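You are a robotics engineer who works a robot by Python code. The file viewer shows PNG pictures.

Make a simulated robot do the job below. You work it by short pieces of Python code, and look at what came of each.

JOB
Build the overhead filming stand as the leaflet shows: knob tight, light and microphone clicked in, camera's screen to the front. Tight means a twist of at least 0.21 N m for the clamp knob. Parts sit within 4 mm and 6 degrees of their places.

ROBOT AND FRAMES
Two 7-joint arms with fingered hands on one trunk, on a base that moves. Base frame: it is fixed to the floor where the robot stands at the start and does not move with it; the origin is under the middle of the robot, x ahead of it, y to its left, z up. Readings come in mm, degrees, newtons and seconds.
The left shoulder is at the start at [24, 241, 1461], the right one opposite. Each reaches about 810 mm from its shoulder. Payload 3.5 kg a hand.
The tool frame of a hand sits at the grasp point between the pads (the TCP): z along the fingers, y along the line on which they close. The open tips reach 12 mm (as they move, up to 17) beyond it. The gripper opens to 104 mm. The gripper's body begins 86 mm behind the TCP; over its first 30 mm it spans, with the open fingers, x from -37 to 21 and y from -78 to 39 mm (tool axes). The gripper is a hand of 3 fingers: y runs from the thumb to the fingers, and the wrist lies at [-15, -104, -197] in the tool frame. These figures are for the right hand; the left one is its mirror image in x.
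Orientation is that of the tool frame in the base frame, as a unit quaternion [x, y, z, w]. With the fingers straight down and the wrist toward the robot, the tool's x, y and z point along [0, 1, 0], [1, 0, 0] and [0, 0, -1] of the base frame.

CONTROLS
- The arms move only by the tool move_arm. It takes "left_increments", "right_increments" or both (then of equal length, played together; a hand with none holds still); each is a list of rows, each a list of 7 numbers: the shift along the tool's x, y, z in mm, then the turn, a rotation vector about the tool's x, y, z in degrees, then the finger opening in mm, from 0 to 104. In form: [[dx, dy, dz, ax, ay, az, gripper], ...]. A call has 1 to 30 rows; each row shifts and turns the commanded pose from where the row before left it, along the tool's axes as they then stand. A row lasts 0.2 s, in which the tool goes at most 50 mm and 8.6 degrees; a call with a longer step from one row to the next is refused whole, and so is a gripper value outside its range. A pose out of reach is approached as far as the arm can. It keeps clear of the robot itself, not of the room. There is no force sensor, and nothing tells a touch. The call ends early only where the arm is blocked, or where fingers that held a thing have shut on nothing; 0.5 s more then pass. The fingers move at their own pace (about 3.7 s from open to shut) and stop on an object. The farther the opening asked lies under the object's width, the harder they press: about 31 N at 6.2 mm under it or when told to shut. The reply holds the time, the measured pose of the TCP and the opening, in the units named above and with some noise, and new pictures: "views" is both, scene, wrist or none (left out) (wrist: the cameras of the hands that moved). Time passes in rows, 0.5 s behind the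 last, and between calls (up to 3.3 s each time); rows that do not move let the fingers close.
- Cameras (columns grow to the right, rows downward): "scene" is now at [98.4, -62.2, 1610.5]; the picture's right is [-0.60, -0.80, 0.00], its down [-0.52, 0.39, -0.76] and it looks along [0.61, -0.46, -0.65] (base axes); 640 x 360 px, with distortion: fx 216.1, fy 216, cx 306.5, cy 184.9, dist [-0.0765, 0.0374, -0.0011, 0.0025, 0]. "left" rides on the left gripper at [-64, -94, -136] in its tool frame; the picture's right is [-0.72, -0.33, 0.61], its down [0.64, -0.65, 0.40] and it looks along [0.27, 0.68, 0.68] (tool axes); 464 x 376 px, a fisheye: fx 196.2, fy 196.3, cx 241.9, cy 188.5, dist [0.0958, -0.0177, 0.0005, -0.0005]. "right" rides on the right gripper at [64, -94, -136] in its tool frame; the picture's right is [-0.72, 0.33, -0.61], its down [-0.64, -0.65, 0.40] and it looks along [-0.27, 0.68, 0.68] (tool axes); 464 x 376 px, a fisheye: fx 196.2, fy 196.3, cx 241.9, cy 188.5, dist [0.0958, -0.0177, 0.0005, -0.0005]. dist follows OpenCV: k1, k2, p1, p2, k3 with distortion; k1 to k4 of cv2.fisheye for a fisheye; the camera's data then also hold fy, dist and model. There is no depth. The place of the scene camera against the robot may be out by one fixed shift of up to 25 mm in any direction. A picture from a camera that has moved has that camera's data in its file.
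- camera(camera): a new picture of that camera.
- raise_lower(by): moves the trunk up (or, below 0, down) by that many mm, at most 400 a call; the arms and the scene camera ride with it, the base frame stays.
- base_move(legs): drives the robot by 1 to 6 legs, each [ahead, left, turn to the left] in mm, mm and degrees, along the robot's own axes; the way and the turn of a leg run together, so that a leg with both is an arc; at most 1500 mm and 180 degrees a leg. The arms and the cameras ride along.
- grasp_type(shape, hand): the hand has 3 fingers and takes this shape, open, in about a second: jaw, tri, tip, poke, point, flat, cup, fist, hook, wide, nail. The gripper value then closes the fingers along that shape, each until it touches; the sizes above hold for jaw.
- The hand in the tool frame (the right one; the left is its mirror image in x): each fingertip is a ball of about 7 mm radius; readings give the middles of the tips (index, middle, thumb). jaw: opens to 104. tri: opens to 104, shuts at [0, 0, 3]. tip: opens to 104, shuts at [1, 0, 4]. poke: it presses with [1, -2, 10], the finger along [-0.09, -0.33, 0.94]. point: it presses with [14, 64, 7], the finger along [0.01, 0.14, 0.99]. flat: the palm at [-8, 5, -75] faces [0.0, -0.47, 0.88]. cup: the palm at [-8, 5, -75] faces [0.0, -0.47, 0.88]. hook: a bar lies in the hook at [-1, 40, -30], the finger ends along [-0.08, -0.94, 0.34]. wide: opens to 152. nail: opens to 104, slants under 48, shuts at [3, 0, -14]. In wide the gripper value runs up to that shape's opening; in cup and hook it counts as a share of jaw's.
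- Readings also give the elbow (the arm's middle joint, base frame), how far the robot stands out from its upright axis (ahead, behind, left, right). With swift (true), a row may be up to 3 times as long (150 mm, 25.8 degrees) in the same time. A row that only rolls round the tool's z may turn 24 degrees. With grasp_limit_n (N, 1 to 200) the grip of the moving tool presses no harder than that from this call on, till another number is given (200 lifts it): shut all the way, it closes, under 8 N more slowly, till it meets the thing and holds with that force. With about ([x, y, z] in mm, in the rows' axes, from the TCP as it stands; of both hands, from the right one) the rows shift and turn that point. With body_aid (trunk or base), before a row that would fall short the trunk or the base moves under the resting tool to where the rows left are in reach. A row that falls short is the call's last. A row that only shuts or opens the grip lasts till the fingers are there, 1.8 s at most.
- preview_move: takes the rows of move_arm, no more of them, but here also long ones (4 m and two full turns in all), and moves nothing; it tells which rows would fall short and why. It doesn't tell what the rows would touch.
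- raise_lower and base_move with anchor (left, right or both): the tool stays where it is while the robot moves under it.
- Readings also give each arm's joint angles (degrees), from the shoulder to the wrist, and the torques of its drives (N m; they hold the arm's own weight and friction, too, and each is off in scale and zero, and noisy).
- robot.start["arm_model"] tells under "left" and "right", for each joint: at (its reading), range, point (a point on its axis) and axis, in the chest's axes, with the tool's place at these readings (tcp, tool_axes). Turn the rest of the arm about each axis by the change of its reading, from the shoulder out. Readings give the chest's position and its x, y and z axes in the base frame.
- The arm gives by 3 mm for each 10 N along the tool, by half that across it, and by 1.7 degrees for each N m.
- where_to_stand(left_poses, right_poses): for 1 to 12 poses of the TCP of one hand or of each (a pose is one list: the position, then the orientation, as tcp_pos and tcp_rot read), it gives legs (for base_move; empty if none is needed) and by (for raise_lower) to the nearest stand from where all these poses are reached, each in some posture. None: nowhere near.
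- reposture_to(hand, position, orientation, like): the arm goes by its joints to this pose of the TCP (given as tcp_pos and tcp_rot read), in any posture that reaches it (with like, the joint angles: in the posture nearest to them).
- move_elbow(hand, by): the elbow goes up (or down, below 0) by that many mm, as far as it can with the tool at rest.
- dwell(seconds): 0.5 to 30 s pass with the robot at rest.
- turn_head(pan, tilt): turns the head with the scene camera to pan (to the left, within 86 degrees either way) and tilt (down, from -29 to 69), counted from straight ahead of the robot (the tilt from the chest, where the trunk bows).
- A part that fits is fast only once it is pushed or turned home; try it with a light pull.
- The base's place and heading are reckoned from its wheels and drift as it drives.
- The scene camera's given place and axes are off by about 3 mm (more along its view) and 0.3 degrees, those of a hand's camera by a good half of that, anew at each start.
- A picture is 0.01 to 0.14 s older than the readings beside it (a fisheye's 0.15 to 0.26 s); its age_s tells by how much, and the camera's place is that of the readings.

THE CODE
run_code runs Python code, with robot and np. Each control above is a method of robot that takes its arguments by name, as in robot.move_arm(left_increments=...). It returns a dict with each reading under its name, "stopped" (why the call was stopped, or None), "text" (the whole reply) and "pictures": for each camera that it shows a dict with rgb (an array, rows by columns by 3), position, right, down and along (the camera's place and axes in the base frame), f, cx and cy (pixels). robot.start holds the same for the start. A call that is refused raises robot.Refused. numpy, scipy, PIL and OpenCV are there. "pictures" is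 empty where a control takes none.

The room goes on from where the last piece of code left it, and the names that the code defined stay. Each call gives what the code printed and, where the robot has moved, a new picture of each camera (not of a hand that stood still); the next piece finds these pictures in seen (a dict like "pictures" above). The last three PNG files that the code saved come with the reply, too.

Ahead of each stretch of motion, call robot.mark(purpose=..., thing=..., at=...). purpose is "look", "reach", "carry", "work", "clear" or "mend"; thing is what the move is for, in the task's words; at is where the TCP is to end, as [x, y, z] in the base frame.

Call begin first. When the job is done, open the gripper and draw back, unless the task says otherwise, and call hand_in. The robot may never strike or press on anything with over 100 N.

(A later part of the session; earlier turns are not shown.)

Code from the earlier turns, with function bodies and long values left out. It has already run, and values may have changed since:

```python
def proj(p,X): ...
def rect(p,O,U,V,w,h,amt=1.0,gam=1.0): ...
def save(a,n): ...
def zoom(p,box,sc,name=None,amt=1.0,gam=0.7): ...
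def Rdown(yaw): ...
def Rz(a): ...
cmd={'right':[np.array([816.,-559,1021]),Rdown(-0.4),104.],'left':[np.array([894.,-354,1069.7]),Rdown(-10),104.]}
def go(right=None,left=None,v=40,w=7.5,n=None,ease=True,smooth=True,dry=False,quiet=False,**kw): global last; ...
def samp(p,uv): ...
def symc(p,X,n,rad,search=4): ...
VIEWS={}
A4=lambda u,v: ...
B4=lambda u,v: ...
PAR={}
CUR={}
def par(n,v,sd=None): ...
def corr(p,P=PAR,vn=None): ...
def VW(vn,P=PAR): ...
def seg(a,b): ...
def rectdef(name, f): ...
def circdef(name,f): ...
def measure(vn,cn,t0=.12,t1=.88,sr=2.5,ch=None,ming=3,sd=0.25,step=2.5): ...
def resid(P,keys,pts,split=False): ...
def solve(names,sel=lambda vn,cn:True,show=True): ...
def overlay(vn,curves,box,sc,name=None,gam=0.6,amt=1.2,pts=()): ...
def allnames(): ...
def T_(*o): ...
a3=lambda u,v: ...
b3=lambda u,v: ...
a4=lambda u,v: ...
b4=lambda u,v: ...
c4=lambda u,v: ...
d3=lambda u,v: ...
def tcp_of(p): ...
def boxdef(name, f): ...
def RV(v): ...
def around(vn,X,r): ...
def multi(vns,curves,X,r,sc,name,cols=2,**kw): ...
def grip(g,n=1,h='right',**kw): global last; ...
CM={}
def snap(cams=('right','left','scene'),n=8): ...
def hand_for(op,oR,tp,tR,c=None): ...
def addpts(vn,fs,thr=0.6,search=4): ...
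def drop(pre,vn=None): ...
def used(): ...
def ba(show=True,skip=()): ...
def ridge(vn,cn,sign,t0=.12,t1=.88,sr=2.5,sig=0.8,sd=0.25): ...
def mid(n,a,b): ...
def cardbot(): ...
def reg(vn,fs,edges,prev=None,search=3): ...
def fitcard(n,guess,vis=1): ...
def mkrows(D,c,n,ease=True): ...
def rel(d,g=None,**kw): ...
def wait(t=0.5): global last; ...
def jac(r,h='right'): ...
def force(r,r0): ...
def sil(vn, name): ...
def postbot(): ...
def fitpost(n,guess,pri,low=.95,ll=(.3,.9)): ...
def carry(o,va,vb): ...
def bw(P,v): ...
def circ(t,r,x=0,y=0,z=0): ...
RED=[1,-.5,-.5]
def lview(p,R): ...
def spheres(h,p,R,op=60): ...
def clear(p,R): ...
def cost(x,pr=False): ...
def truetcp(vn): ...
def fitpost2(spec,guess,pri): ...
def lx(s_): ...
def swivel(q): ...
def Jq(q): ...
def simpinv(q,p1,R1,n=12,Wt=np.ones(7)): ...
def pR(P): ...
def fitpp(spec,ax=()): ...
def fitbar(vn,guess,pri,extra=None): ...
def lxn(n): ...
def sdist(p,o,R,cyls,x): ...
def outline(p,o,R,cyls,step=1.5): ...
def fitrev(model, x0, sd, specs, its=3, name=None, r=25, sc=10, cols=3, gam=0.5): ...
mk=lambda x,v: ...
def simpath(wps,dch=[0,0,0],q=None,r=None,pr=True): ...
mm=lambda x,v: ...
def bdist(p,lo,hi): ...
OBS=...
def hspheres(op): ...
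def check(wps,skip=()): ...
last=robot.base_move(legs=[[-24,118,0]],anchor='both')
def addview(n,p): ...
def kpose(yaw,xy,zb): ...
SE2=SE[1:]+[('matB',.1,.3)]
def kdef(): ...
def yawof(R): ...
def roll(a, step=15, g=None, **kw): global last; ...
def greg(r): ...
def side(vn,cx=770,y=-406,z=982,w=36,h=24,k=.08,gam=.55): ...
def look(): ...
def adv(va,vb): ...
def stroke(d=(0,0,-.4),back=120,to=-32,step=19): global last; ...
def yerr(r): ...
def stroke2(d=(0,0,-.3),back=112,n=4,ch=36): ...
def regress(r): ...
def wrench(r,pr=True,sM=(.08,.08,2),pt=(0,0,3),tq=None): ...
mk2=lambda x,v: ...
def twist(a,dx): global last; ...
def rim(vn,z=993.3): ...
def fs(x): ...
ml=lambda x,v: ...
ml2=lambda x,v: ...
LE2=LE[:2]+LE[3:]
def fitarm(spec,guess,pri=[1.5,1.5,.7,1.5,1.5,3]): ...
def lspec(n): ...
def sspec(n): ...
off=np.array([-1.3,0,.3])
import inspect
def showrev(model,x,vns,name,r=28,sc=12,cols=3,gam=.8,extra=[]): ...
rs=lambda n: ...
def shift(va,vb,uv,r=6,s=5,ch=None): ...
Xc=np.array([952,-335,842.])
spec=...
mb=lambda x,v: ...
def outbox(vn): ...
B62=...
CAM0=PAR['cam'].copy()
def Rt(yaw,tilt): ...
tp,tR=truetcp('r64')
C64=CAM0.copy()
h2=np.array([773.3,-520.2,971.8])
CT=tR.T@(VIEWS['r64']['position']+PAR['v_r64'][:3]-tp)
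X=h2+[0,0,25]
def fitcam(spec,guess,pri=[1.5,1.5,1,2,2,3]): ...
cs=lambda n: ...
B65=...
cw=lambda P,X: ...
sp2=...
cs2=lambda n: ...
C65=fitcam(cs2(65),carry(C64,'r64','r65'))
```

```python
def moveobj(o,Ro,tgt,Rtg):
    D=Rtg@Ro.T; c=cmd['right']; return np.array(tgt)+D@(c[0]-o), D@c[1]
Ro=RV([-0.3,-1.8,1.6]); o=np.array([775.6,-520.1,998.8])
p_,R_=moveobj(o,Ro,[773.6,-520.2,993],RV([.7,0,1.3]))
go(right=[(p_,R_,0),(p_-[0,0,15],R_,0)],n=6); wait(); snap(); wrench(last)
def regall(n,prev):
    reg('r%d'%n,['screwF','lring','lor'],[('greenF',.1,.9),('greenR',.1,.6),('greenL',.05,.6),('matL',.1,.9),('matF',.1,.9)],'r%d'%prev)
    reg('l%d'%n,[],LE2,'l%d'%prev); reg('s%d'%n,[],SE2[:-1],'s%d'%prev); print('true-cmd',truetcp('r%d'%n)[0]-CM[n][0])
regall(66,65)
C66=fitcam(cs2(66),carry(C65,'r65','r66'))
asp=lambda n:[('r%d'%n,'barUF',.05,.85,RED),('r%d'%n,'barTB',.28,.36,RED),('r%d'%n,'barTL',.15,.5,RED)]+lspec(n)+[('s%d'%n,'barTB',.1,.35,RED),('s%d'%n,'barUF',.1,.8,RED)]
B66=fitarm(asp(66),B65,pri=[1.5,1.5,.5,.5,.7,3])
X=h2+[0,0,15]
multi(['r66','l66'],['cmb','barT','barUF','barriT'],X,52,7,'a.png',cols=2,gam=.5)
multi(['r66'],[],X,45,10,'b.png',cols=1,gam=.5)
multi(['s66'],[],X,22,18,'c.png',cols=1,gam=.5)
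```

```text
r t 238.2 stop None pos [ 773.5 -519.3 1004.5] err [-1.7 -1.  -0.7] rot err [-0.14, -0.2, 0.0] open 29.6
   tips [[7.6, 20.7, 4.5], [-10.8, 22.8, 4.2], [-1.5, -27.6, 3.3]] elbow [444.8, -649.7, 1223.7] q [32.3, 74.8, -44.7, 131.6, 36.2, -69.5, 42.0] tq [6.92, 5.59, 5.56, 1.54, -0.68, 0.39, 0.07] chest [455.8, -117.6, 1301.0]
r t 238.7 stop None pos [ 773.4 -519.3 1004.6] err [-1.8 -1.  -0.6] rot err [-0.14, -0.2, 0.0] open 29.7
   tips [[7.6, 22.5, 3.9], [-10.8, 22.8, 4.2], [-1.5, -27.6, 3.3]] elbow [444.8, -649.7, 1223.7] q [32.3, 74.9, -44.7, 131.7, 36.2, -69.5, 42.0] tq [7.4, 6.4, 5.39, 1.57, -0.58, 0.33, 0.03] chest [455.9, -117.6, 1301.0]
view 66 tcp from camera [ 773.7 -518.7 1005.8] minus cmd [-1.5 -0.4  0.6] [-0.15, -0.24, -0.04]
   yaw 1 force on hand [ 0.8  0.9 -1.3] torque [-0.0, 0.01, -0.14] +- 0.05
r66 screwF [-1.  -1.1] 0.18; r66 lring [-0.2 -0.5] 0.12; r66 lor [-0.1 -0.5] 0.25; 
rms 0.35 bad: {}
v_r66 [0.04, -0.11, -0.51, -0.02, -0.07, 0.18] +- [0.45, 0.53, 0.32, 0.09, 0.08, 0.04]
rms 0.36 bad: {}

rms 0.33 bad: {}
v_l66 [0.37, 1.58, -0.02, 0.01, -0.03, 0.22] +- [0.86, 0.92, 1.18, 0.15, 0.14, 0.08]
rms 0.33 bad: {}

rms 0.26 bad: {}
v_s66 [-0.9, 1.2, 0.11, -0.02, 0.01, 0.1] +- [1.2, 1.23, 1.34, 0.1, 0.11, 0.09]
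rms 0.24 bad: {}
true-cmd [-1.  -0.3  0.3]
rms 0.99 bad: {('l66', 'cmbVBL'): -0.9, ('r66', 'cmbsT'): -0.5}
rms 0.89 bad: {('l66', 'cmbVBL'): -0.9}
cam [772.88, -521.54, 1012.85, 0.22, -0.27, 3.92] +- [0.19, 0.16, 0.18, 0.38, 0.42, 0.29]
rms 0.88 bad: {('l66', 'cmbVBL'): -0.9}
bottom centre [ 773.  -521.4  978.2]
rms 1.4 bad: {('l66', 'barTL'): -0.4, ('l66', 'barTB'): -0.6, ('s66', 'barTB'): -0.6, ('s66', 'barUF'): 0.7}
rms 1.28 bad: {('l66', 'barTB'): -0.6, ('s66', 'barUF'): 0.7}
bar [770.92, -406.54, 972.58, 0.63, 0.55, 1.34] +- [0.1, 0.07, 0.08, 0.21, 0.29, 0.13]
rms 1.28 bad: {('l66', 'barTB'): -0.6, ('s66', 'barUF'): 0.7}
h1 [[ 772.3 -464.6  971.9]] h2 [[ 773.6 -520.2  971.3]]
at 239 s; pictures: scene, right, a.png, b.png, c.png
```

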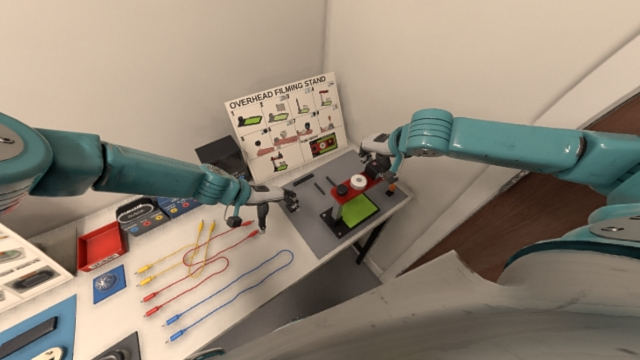

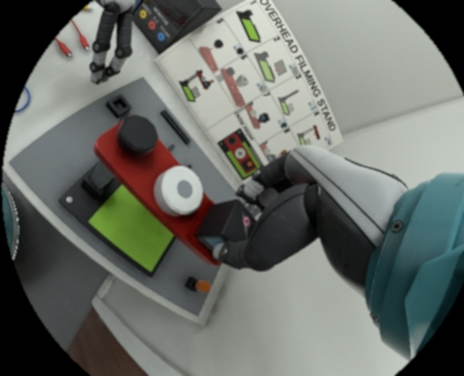

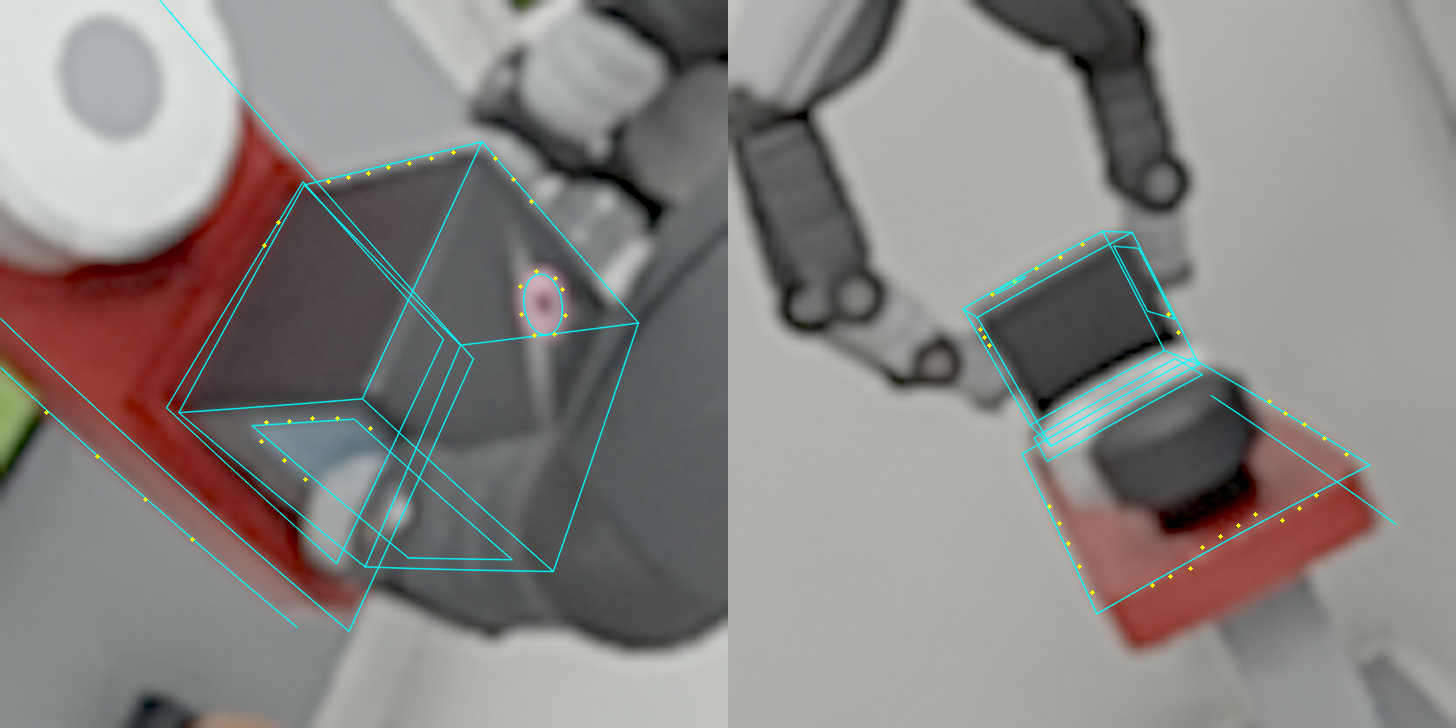

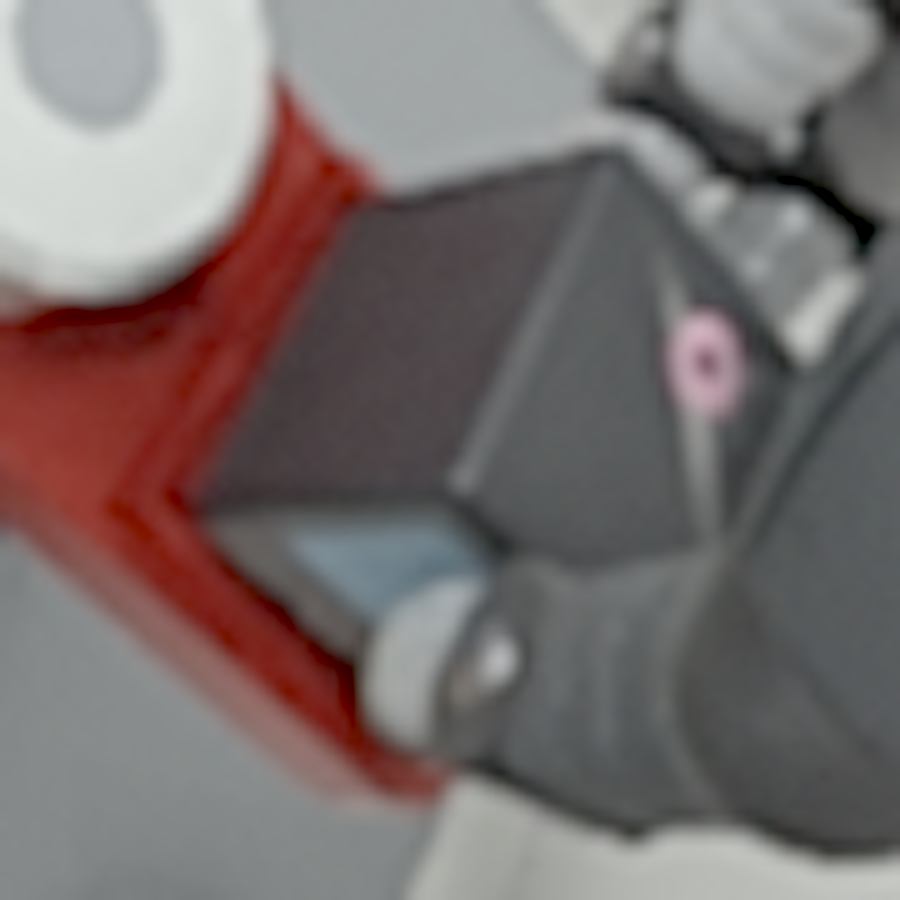

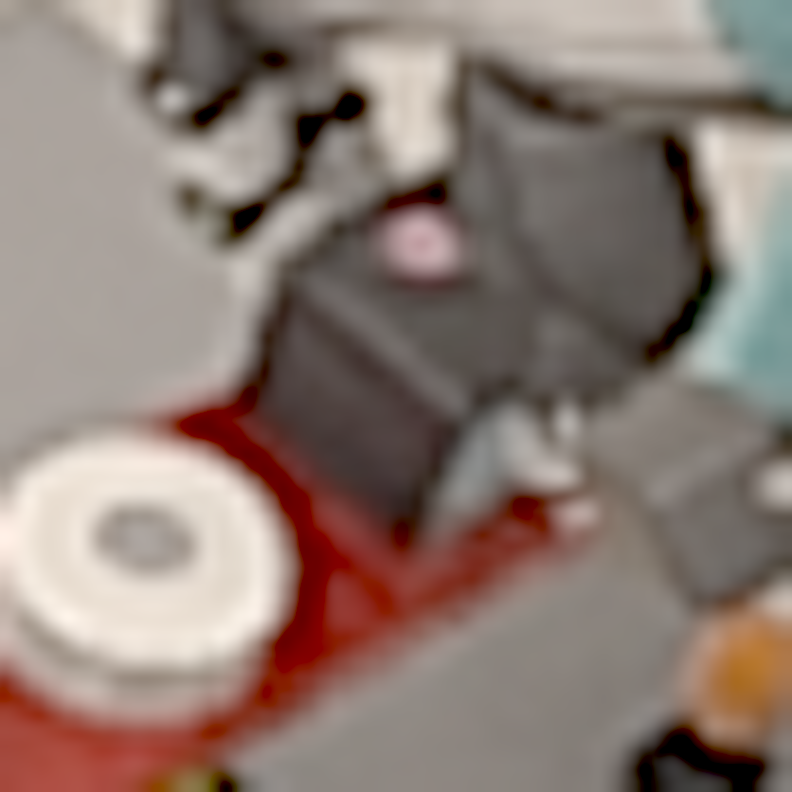

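```python
p_,R_=moveobj(np.array([773.0,-521.3,978.2]),RV([.3,-.2,3.8]),[773.6,-520.2,977],RV([.6,0,1.3]))
go(right=[(p_,R_,0),(p_-[0,0,6.5],R_,0)],n=5); wait(); snap(); wrench(last)
regall(67,66)
C67=fitcam(cs2(67),carry(C66,'r66','r67'))
B67=fitarm(asp(67),B66,pri=[1.5,1.5,.5,.5,.7,3])
multi(['r67','l67'],['cmb','barT','barUF','barriT'],X,52,7,'a.png',cols=2,gam=.5)
multi(['r67'],[],X,45,10,'b.png',cols=1,gam=.5)
multi(['s67'],[],X,22,18,'c.png',cols=1,gam=.5)
```

```text
r t 240.0 stop None pos [ 775.1 -518.6  998.4] err [-0.9 -1.2  0.9] rot err [-0.48, -0.08, -0.15] open 29.6
   tips [[7.6, 22.5, 3.9], [-10.2, 22.0, 3.6], [0.1, -27.2, 3.5]] elbow [452.1, -648.4, 1214.5] q [32.1, 73.0, -45.0, 131.1, 34.4, -72.0, 44.2] tq [5.58, 5.22, 4.06, 2.2, 0.12, 0.52, 0.16] chest [455.7, -117.7, 1301.1]
r t 240.5 stop None pos [ 775.1 -518.5  998.4] err [-0.9 -1.1  0.9] rot err [-0.48, -0.08, -0.15] open 29.6
   tips [[7.6, 22.5, 3.9], [-10.2, 22.0, 3.6], [0.1, -27.2, 3.5]] elbow [452.1, -648.4, 1214.5] q [32.1, 73.0, -45.0, 131.1, 34.3, -72.0, 44.2] tq [5.98, 5.17, 3.95, 2.12, 0.23, 0.46, 0.13] chest [455.6, -117.7, 1301.1]
view 67 tcp from camera [ 775.5 -518.5  999.2] minus cmd [-0.5 -1.1  1.7] [-0.46, -0.16, -0.11]
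   yaw -2 force on hand [ 1.7 -1.5  1.8] torque [-0.02, 0.0, -0.13] +- 0.05
r67 screwF [ 0.1 -0.2] 0.1; r67 lring [-0.4  0.1] 0.14; r67 lor [-0.3  0.1] 0.25; 
rms 0.34 bad: {}
v_r67 [-0.91, 0.2, 0.24, -0.05, -0.13, 0.17] +- [0.44, 0.51, 0.3, 0.08, 0.08, 0.04]
rms 0.34 bad: {}

rms 0.33 bad: {}
v_l67 [0.37, 1.44, -0.12, 0.01, -0.03, 0.22] +- [0.86, 0.92, 1.18, 0.15, 0.14, 0.08]
rms 0.32 bad: {}

rms 0.28 bad: {}
v_s67 [-0.9, 1.25, 0.19, -0.03, 0.01, 0.1] +- [1.2, 1.23, 1.34, 0.1, 0.11, 0.09]
rms 0.25 bad: {}
true-cmd [-0.8 -0.7  2.2]
rms 1.3 bad: {('r67', 'cmbVBL'): -0.3, ('l67', 'cmbVFL'): [-0.1, 1.7], ('r67', 'cmbsT'): -1.5, ('r67', 'cmbsU'): -0.7}
rms 0.93 bad: {('r67', 'cmbsU'): -0.8}
cam [773.42, -520.58, 1007.5, -0.36, -0.14, 0.33] +- [0.19, 0.17, 0.18, 0.38, 0.46, 0.31]
rms 0.93 bad: {('r67', 'cmbsU'): -0.7}
bottom centre [ 773.5 -520.8  972.8]
rms 1.45 bad: {('l67', 'barTL'): -0.3, ('l67', 'barTB'): -0.7, ('l67', 'barTF'): 0.5, ('s67', 'barTB'): -0.7, ('s67', 'barUF'): 0.7}
rms 1.33 bad: {('l67', 'barTB'): -0.7, ('s67', 'barTB'): -0.1, ('s67', 'barUF'): 0.7}
bar [771.38, -405.78, 972.42, 0.46, 0.67, 1.27] +- [0.1, 0.07, 0.08, 0.22, 0.29, 0.12]
rms 1.33 bad: {('l67', 'barTB'): -0.7, ('s67', 'barTB'): -0.1, ('s67', 'barUF'): 0.7}
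h1 [[ 772.7 -463.9  971.9]] h2 [[ 773.9 -519.4  971.5]]
at 241 s; pictures: scene, right, a.png, b.png, c.png
```

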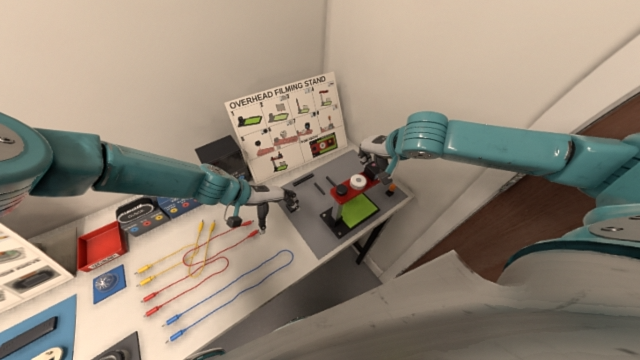

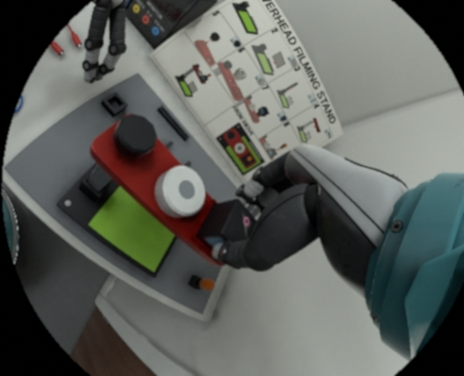

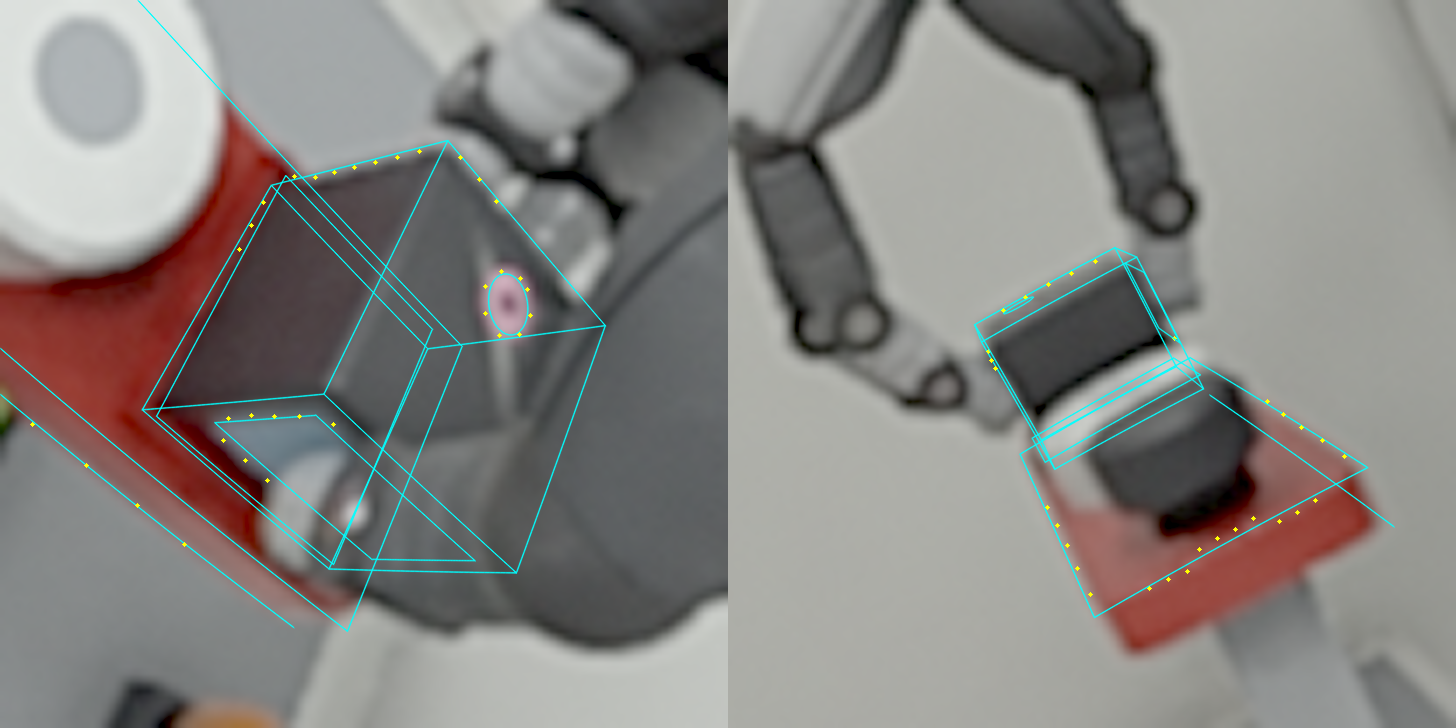

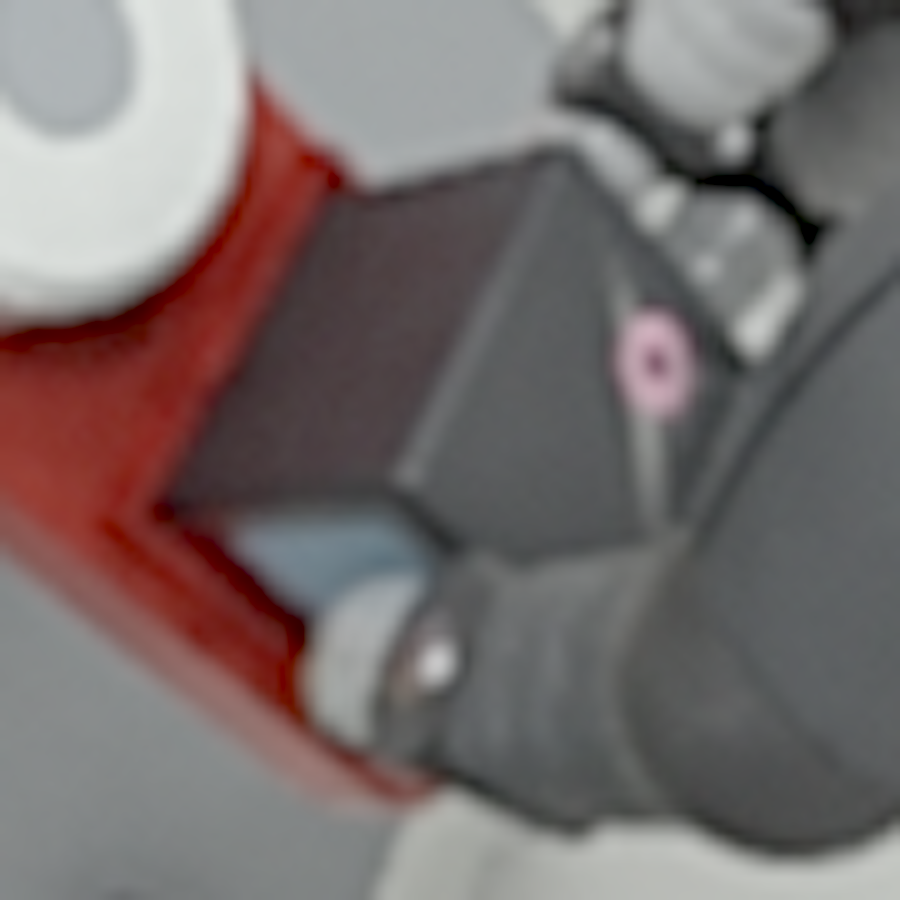

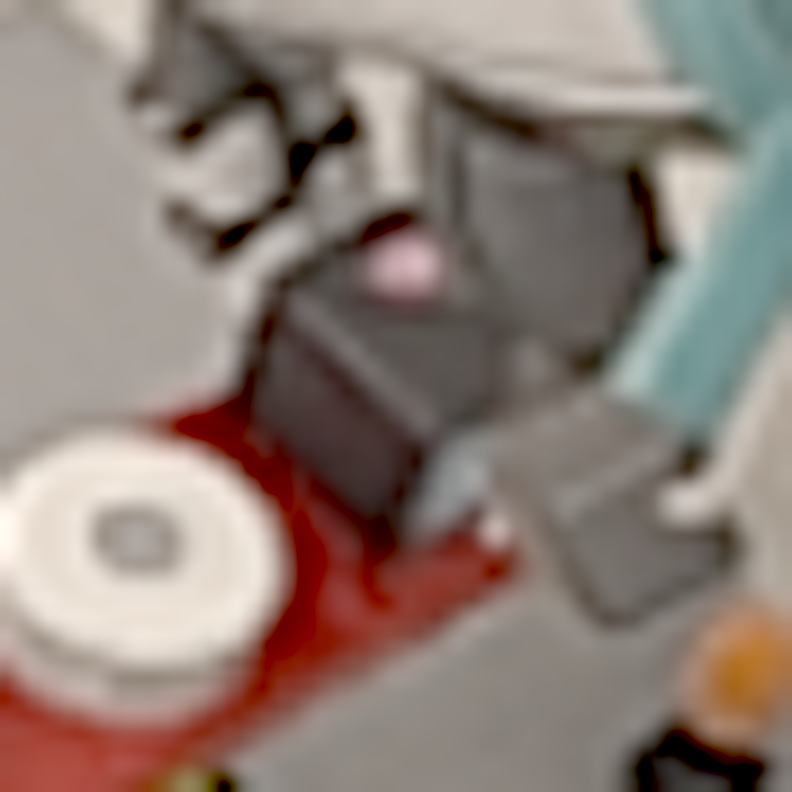

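```python
Xm=np.array([759.7,-642,830.])
cand=[]
for v in VIEWS:
    p=VW(v); d=Xm-p['position']; uv=proj(p,Xm).ravel()
    if d@p['along']>0 and 10<uv[0]<p['rgb'].shape[1]-10 and 10<uv[1]<p['rgb'].shape[0]-10 and v[0]=='r' and np.linalg.norm(d)<350:
        print(v,int(np.linalg.norm(d)),np.round(p['position']).astype(int).tolist(),np.round(uv).astype(int).tolist())
multi(['r26','r27','r28','r29','r7','r8','r13','r30','r51','r52','r65','r67'],[],Xm,32,6,'a.png',cols=4,gam=.5)
```

```text
r7 283 [720, -433, 1017] [277, 338]
r8 270 [706, -444, 1006] [284, 336]
r9 269 [707, -444, 1005] [285, 338]
r10 269 [708, -443, 1005] [285, 339]
r11 264 [710, -444, 998] [288, 341]
r12 266 [709, -433, 987] [287, 341]
r13 265 [709, -433, 985] [288, 341]
r26 199 [780, -538, 1000] [215, 328]
r27 199 [779, -539, 1000] [215, 326]
r28 144 [748, -576, 958] [197, 326]
r29 143 [748, -576, 957] [198, 326]
r30 340 [730, -519, 1146] [48, 358]
r31 333 [731, -518, 1138] [46, 360]
r32 328 [731, -517, 1132] [45, 362]
at 241 s; pictures: a.png
```

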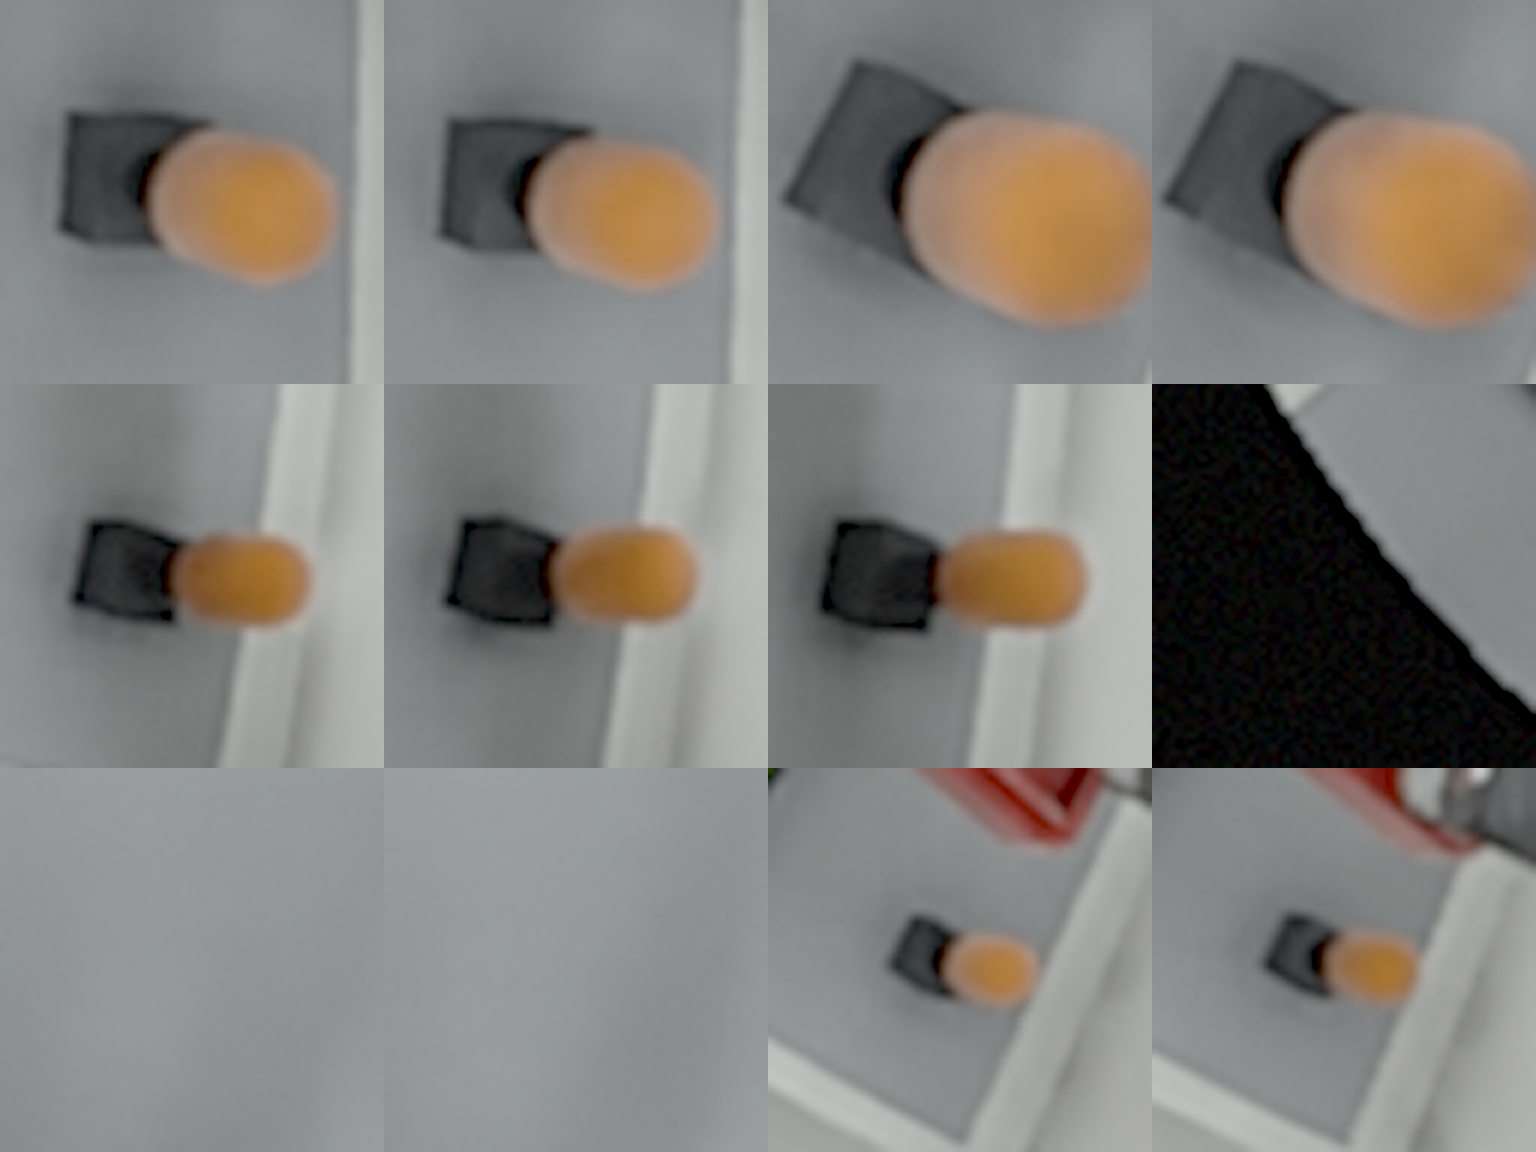

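```python
save(np.hstack([zoom(VW(v),(0,0,464,376),2,None,1.,.8) for v in('r51','r52')]),'a.png')
def caps(r,z0,z1,n=5):
    a=np.linspace(0,np.pi/2,n+1)[:-1]; a=np.r_[a,1.45]
    return [(r*np.cos(t),z0-r*np.sin(t)) for t in a[::-1]]+[(r*np.cos(t),z1+r*np.sin(t)) for t in a]
mm=lambda x,v:(x[:3],RV([x[5],x[6],0]),[caps(x[3],-x[4],x[4])])
OR=[1,0,-1]
xm=fitrev(mm,[759.7,-642,842,9.3,6,0,0],[3,3,3,2,3,3,3],[(v,OR,-1,5,None) for v in('r26','r27','r28','r29','r7','r8','r13','r65','r66','r67','s65')],name='b.png',r=26,sc=7,cols=4)
multi(['l16','l4','l20','l65','s65','s20'],[],Xm,16,16,'c.png',cols=3,gam=.45)
```

```text
[759.92, -642.57, 842.12, 9.38, 5.63, -0.65, -1.04] +- [0.03, 0.11, 0.15, 0.04, 0.15, 1.0, 0.29] [('r26', 50, 0.76), ('r27', 38, 1.19), ('r28', 52, 0.6), ('r29', 53, 0.58), ('r7', 38, 0.26), ('r8', 40, 0.29), ('r13', 42, 0.47), ('r65', 24, 0.26), ('r66', 26, 0.21), ('r67', 26, 0.23), ('s65', 13, 0.37)]
at 241 s; pictures: a.png, b.png, c.png
```

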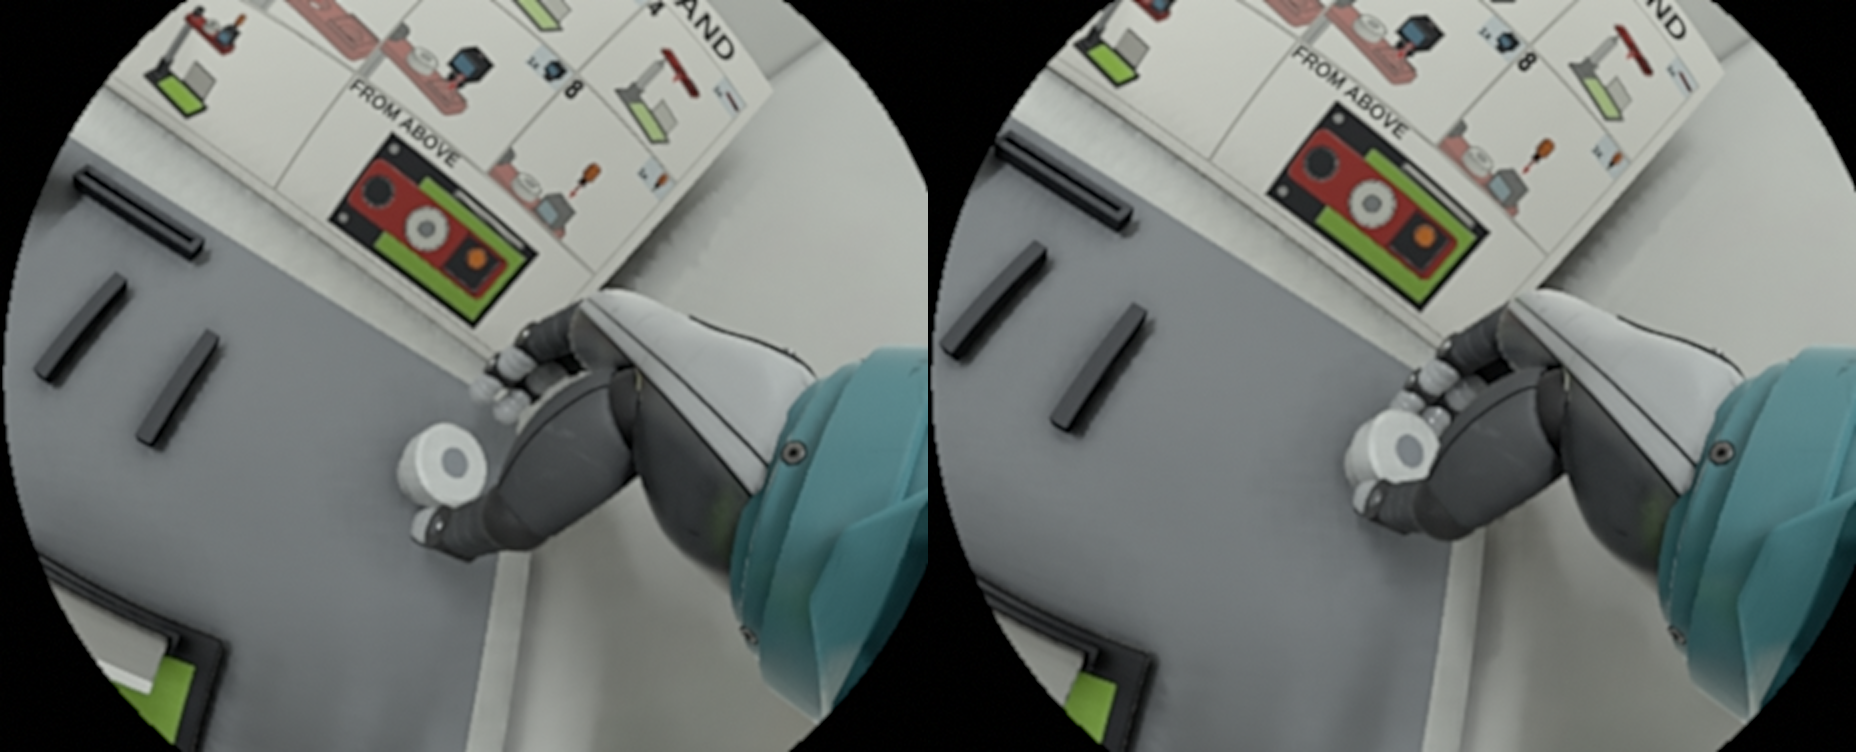

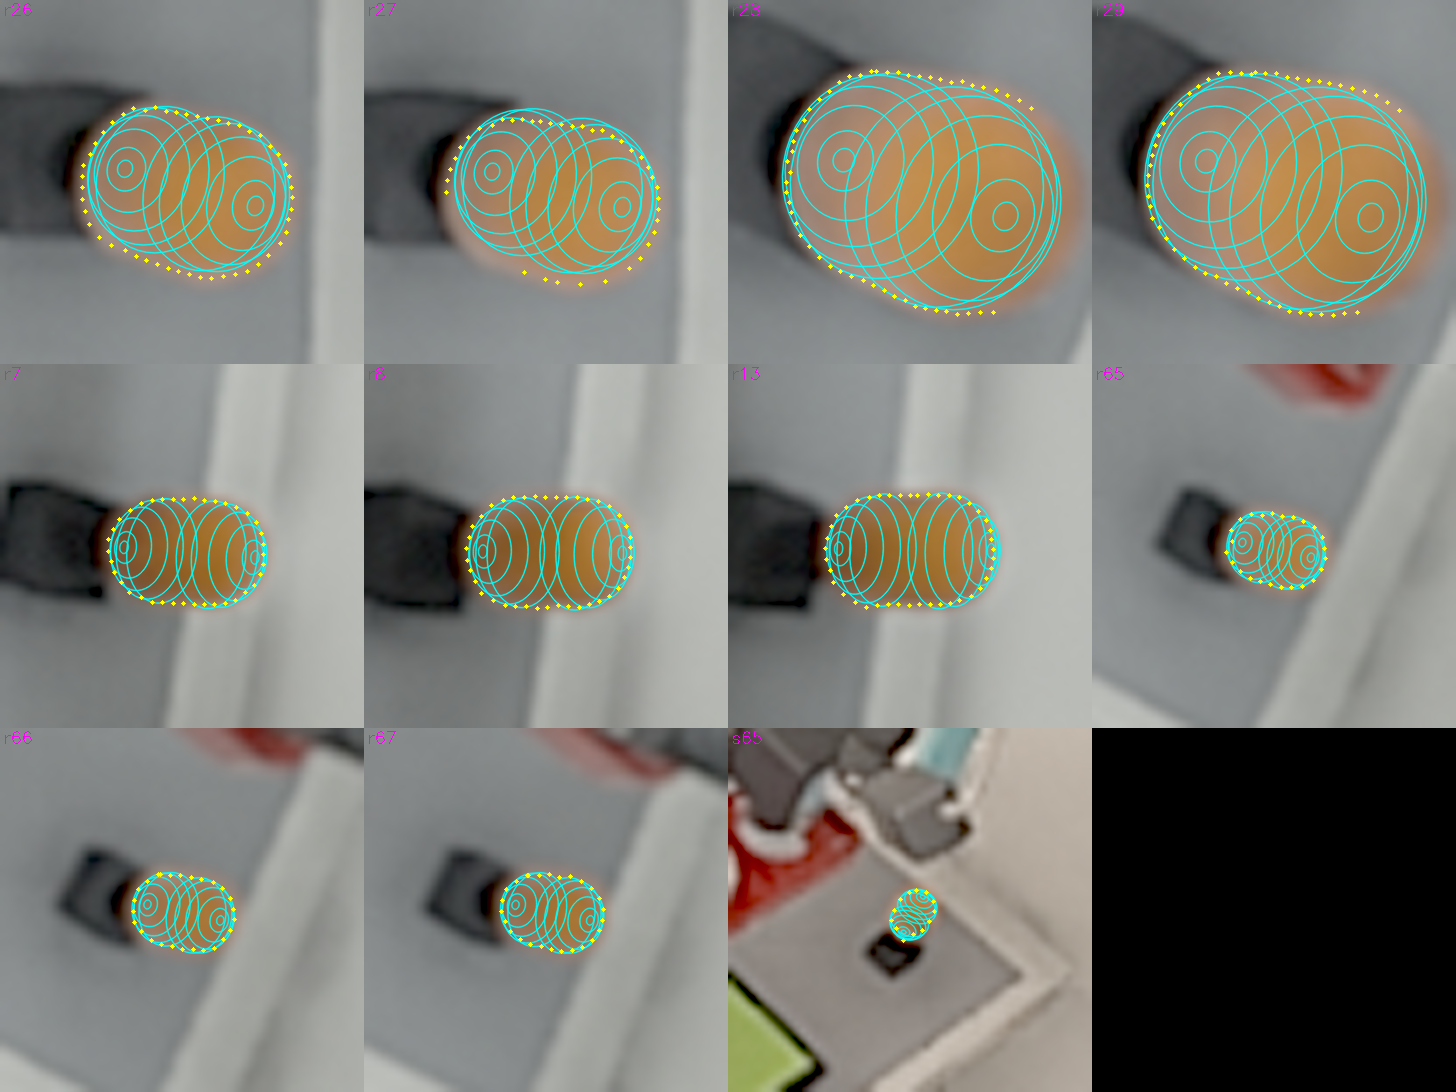

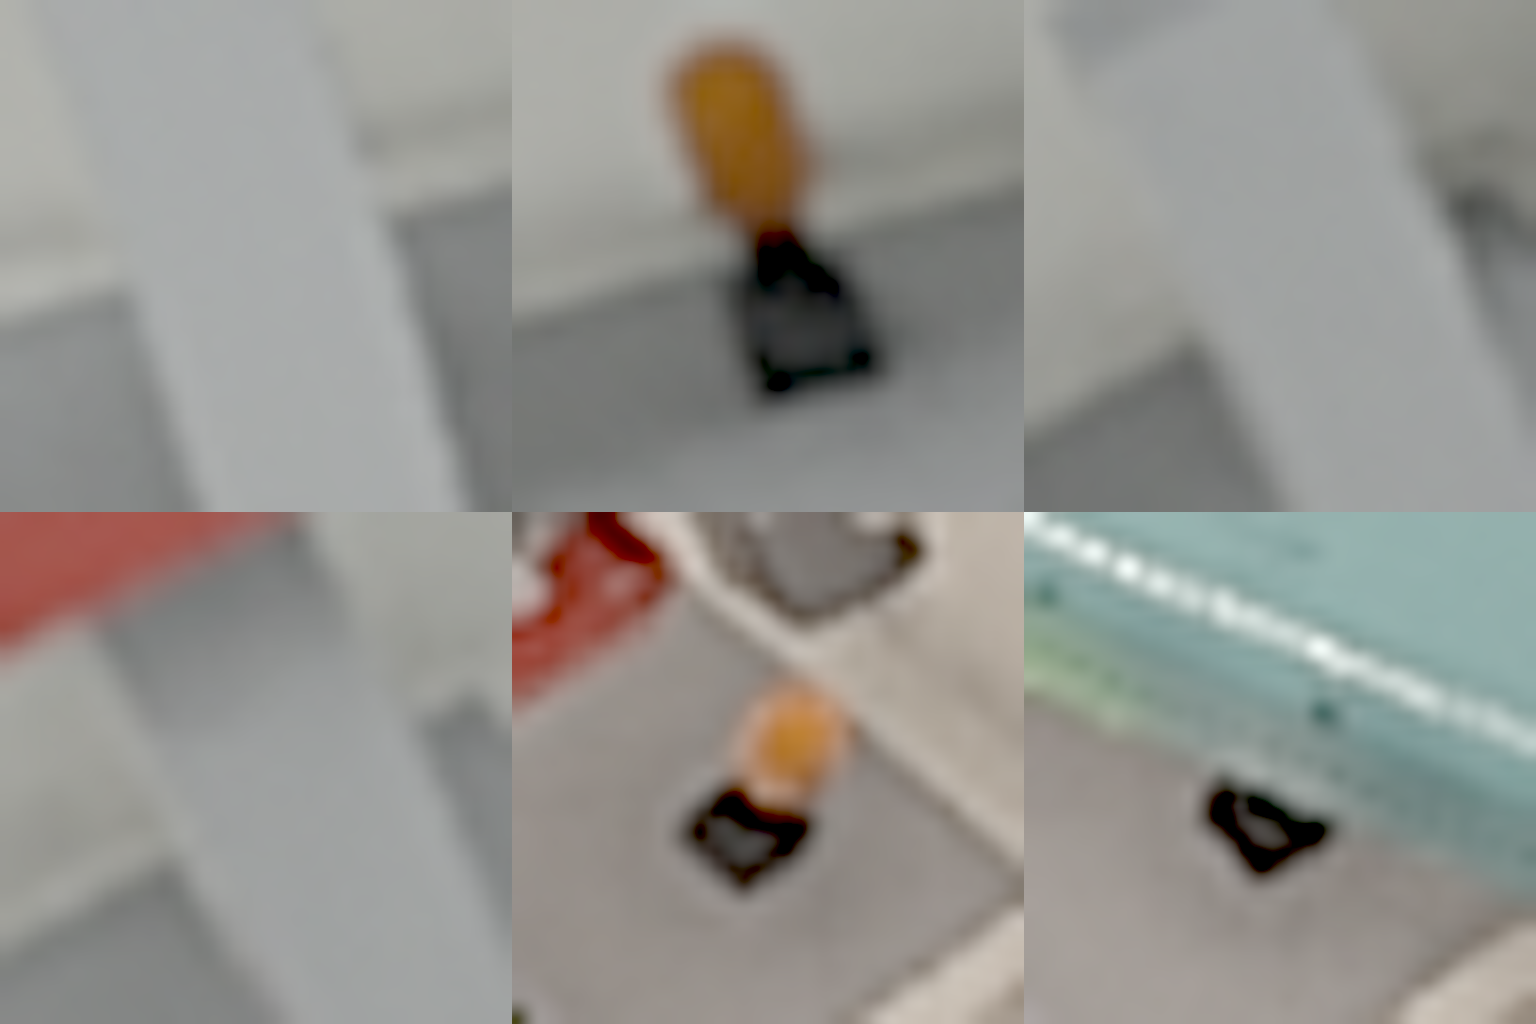

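```python
OBS['camera']=(np.array([753,-541,972]),np.array([794,-500,1008]))
for yw in(-10,-15,-20):
    Rm=Rdown(yw); gm=np.array([759.9,-642.5,841.5]); pm=gm-Rm@np.array([-1.7,0.3,3.3])-off
    p0=cmd['right'][0]
    w3=[(p0+[0,0,36],cmd['right'][1],52),(np.array([768,-595,1030.]),Rt(yw*.6,-6),46),(pm+[0,0,110],Rm,40),(pm,Rm,38)]
    print(yw,pm); cmd['right'][2]=52; check(w3); cmd['right'][2]=0
    simpath([('a',w[0],w[1]) for w in w3]+[('up',pm+[0,0,120],Rm),('m',[770,-590,1050],Rdown(yw*.5)),('h',[783,-519,1058],Rdown(0))])
```

```text
-10 [ 761.2 -640.8  844.5]
clearances (mm, sphere, % of way) {'bar': (10, 0, 0), 'mic': (4, 2, 95), 'light': (25, 0, 0), 'wall': (35, 14, 99), 'camera': (2, 2, 0)}
   a [ 36.5  73.5 -42.4 133.   40.9 -76.3  42.2] elbow [ 455.3 -650.4 1223.9] sw 80.5
   a [ 30.   90.4 -41.7 122.9  52.9 -49.5  41. ] elbow [ 405.3 -659.7 1294.2] sw 96.5
   a [ 23.8  88.4 -48.1 108.2  54.1 -31.5  39. ] elbow [ 407.1 -659.1 1278.2] sw 104.5
   a [ 19.   73.8 -51.6  93.1  40.9 -23.9  41.2] elbow [ 426.8 -644.8 1202.5] sw 102.5
   up [ 24.5  89.5 -47.8 109.2  55.7 -32.2  38.4] elbow [ 405.2 -659.3 1284.4] sw 104.5
   m [ 31.2  93.2 -40.1 120.9  65.4 -45.2  34.7] elbow [ 398.9 -658.9 1308.3] sw 97.0
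   h [ 34.9  82.5 -37.4 128.2  59.2 -58.8  38.6] elbow [ 428.1 -658.7 1262.9] sw 86.0
-15 [ 761.4 -640.8  844.5]
clearances (mm, sphere, % of way) {'bar': (10, 0, 0), 'mic': (3, 2, 98), 'light': (25, 0, 0), 'wall': (44, 14, 99), 'camera': (2, 2, 0)}
   a [ 36.5  73.5 -42.4 133.   40.9 -76.3  42.2] elbow [ 455.3 -650.4 1223.9] sw 80.5
   a [ 30.1  89.6 -41.3 123.6  50.8 -52.2  45. ] elbow [ 407.2 -659.7 1290.7] sw 95.5
   a [ 23.5  88.  -47.7 109.8  47.8 -34.9  48.8] elbow [ 407.8 -659.  1276.2] sw 104.0
   a [ 18.4  73.4 -51.1  94.7  33.5 -27.5  51.9] elbow [ 426.6 -644.1 1200.4] sw 101.5
   up [ 24.3  89.1 -47.4 110.8  49.5 -35.6  48.1] elbow [ 406.  -659.3 1282.4] sw 104.0
   m [ 30.9  92.9 -39.8 121.7  62.8 -46.7  38.9] elbow [ 399.7 -659.1 1307.1] sw 97.0
   h [ 34.6  82.4 -37.2 128.2  59.2 -58.8  38.6] elbow [ 428.1 -658.6 1262.7] sw 85.5
-20 [ 761.5 -640.8  844.5]
clearances (mm, sphere, % of way) {'bar': (10, 0, 0), 'mic': (3, 2, 99), 'light': (25, 0, 0), 'camera': (2, 2, 0)}
   a [ 36.5  73.5 -42.4 133.   40.9 -76.3  42.2] elbow [ 455.3 -650.4 1223.9] sw 80.5
   a [ 30.1  88.8 -40.9 124.2  48.9 -55.   48.7] elbow [ 409.4 -659.8 1286.7] sw 95.0
   a [ 23.2  87.3 -47.1 111.2  43.1 -39.   56.9] elbow [ 409.1 -658.8 1272.9] sw 103.0
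   a [ 18.   72.8 -50.6  96.   28.3 -31.6  60.4] elbow [ 427.  -643.1 1197.5] sw 100.5
   up [ 24.   88.4 -46.7 112.2  44.8 -39.6  56.3] elbow [ 407.4 -659.2 1279.1] sw 103.0
   m [ 30.7  92.5 -39.4 122.5  60.5 -48.4  43. ] elbow [ 400.6 -659.2 1305.5] sw 96.5
   h [ 34.4  82.4 -36.9 128.2  59.2 -58.9  38.6] elbow [ 428.1 -658.6 1262.5] sw 85.5
at 241 s; pictures: none, as the robot has not moved
```

```python
yw=-13; Rm=Rdown(yw); pm=gm-Rm@np.array([-1.7,0.3,3.3])-off
p0=cmd['right'][0].copy()
robot.mark(purpose="clear",thing="camera",at=np.round(p0+[0,0,36]).tolist())
grip(50)
w3=[(p0+[0,0,38],cmd['right'][1],52),(np.array([768,-595,1032.]),Rt(yw*.6,-6),48),(pm+[0,0,110],Rm,44),(pm,Rm,42)]
check(w3)
robot.mark(purpose="reach",thing="microphone",at=np.round(pm).tolist())
go(right=w3,v=32); wait(); snap(); wrench(last)
```

```text
r t 241.9 stop None pos [ 774.7 -518.1  998.4] err [-1.3 -0.7  0.9] rot err [-0.23, -0.15, -0.06] open 49.6
   tips [[6.5, 31.9, 3.8], [-11.1, 32.2, 5.2], [-0.2, -34.6, 3.4]] elbow [451.7, -651.4, 1214.6] q [32.1, 72.8, -45.2, 130.9, 34.4, -72.0, 44.2] tq [6.76, 5.53, 5.2, 1.82, -0.69, 0.22, 0.06] chest [455.8, -117.5, 1301.0]
clearances (mm, sphere, % of way) {'bar': (9, 0, 0), 'mic': (6, 2, 99), 'light': (24, 0, 0), 'wall': (40, 14, 65), 'camera': (1, 2, 0)}
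r t 244.8 stop None pos [ 757.4 -642.1  843.2] err [-3.9 -1.3 -1.3] rot err [-0.09, -0.07, 0.25] open 43.3
   tips [[5.6, 28.9, 3.6], [-10.8, 28.0, 4.4], [-0.4, -28.9, 2.6]] elbow [428.8, -642.8, 1204.6] q [19.6, 74.2, -53.3, 93.7, 35.6, -24.8, 48.9] tq [6.37, 8.99, 5.26, 1.21, -0.3, 0.29, 0.04] chest [455.3, -116.4, 1302.8]
r t 245.3 stop None pos [ 757.5 -642.1  843.6] err [-3.8 -1.3 -0.9] rot err [-0.16, 0.02, 0.09] open 43.3
   tips [[5.6, 28.9, 3.6], [-10.8, 28.0, 4.4], [-0.4, -28.9, 2.6]] elbow [426.3, -642.9, 1206.1] q [19.6, 74.2, -53.2, 93.8, 35.6, -24.9, 49.0] tq [6.33, 8.86, 5.08, 1.15, -0.22, 0.34, 0.02] chest [455.3, -116.4, 1302.8]
view 68 tcp from camera [ 760.  -642.1  844.2] minus cmd [-1.3 -1.3 -0.3] [-0.15, -0.06, 0.12]
   yaw -13 force on hand [ 1.5 -0.1 -2.2] torque [-0.0, -0.0, 0.0] +- 0.05
at 245 s; pictures: scene, right
```

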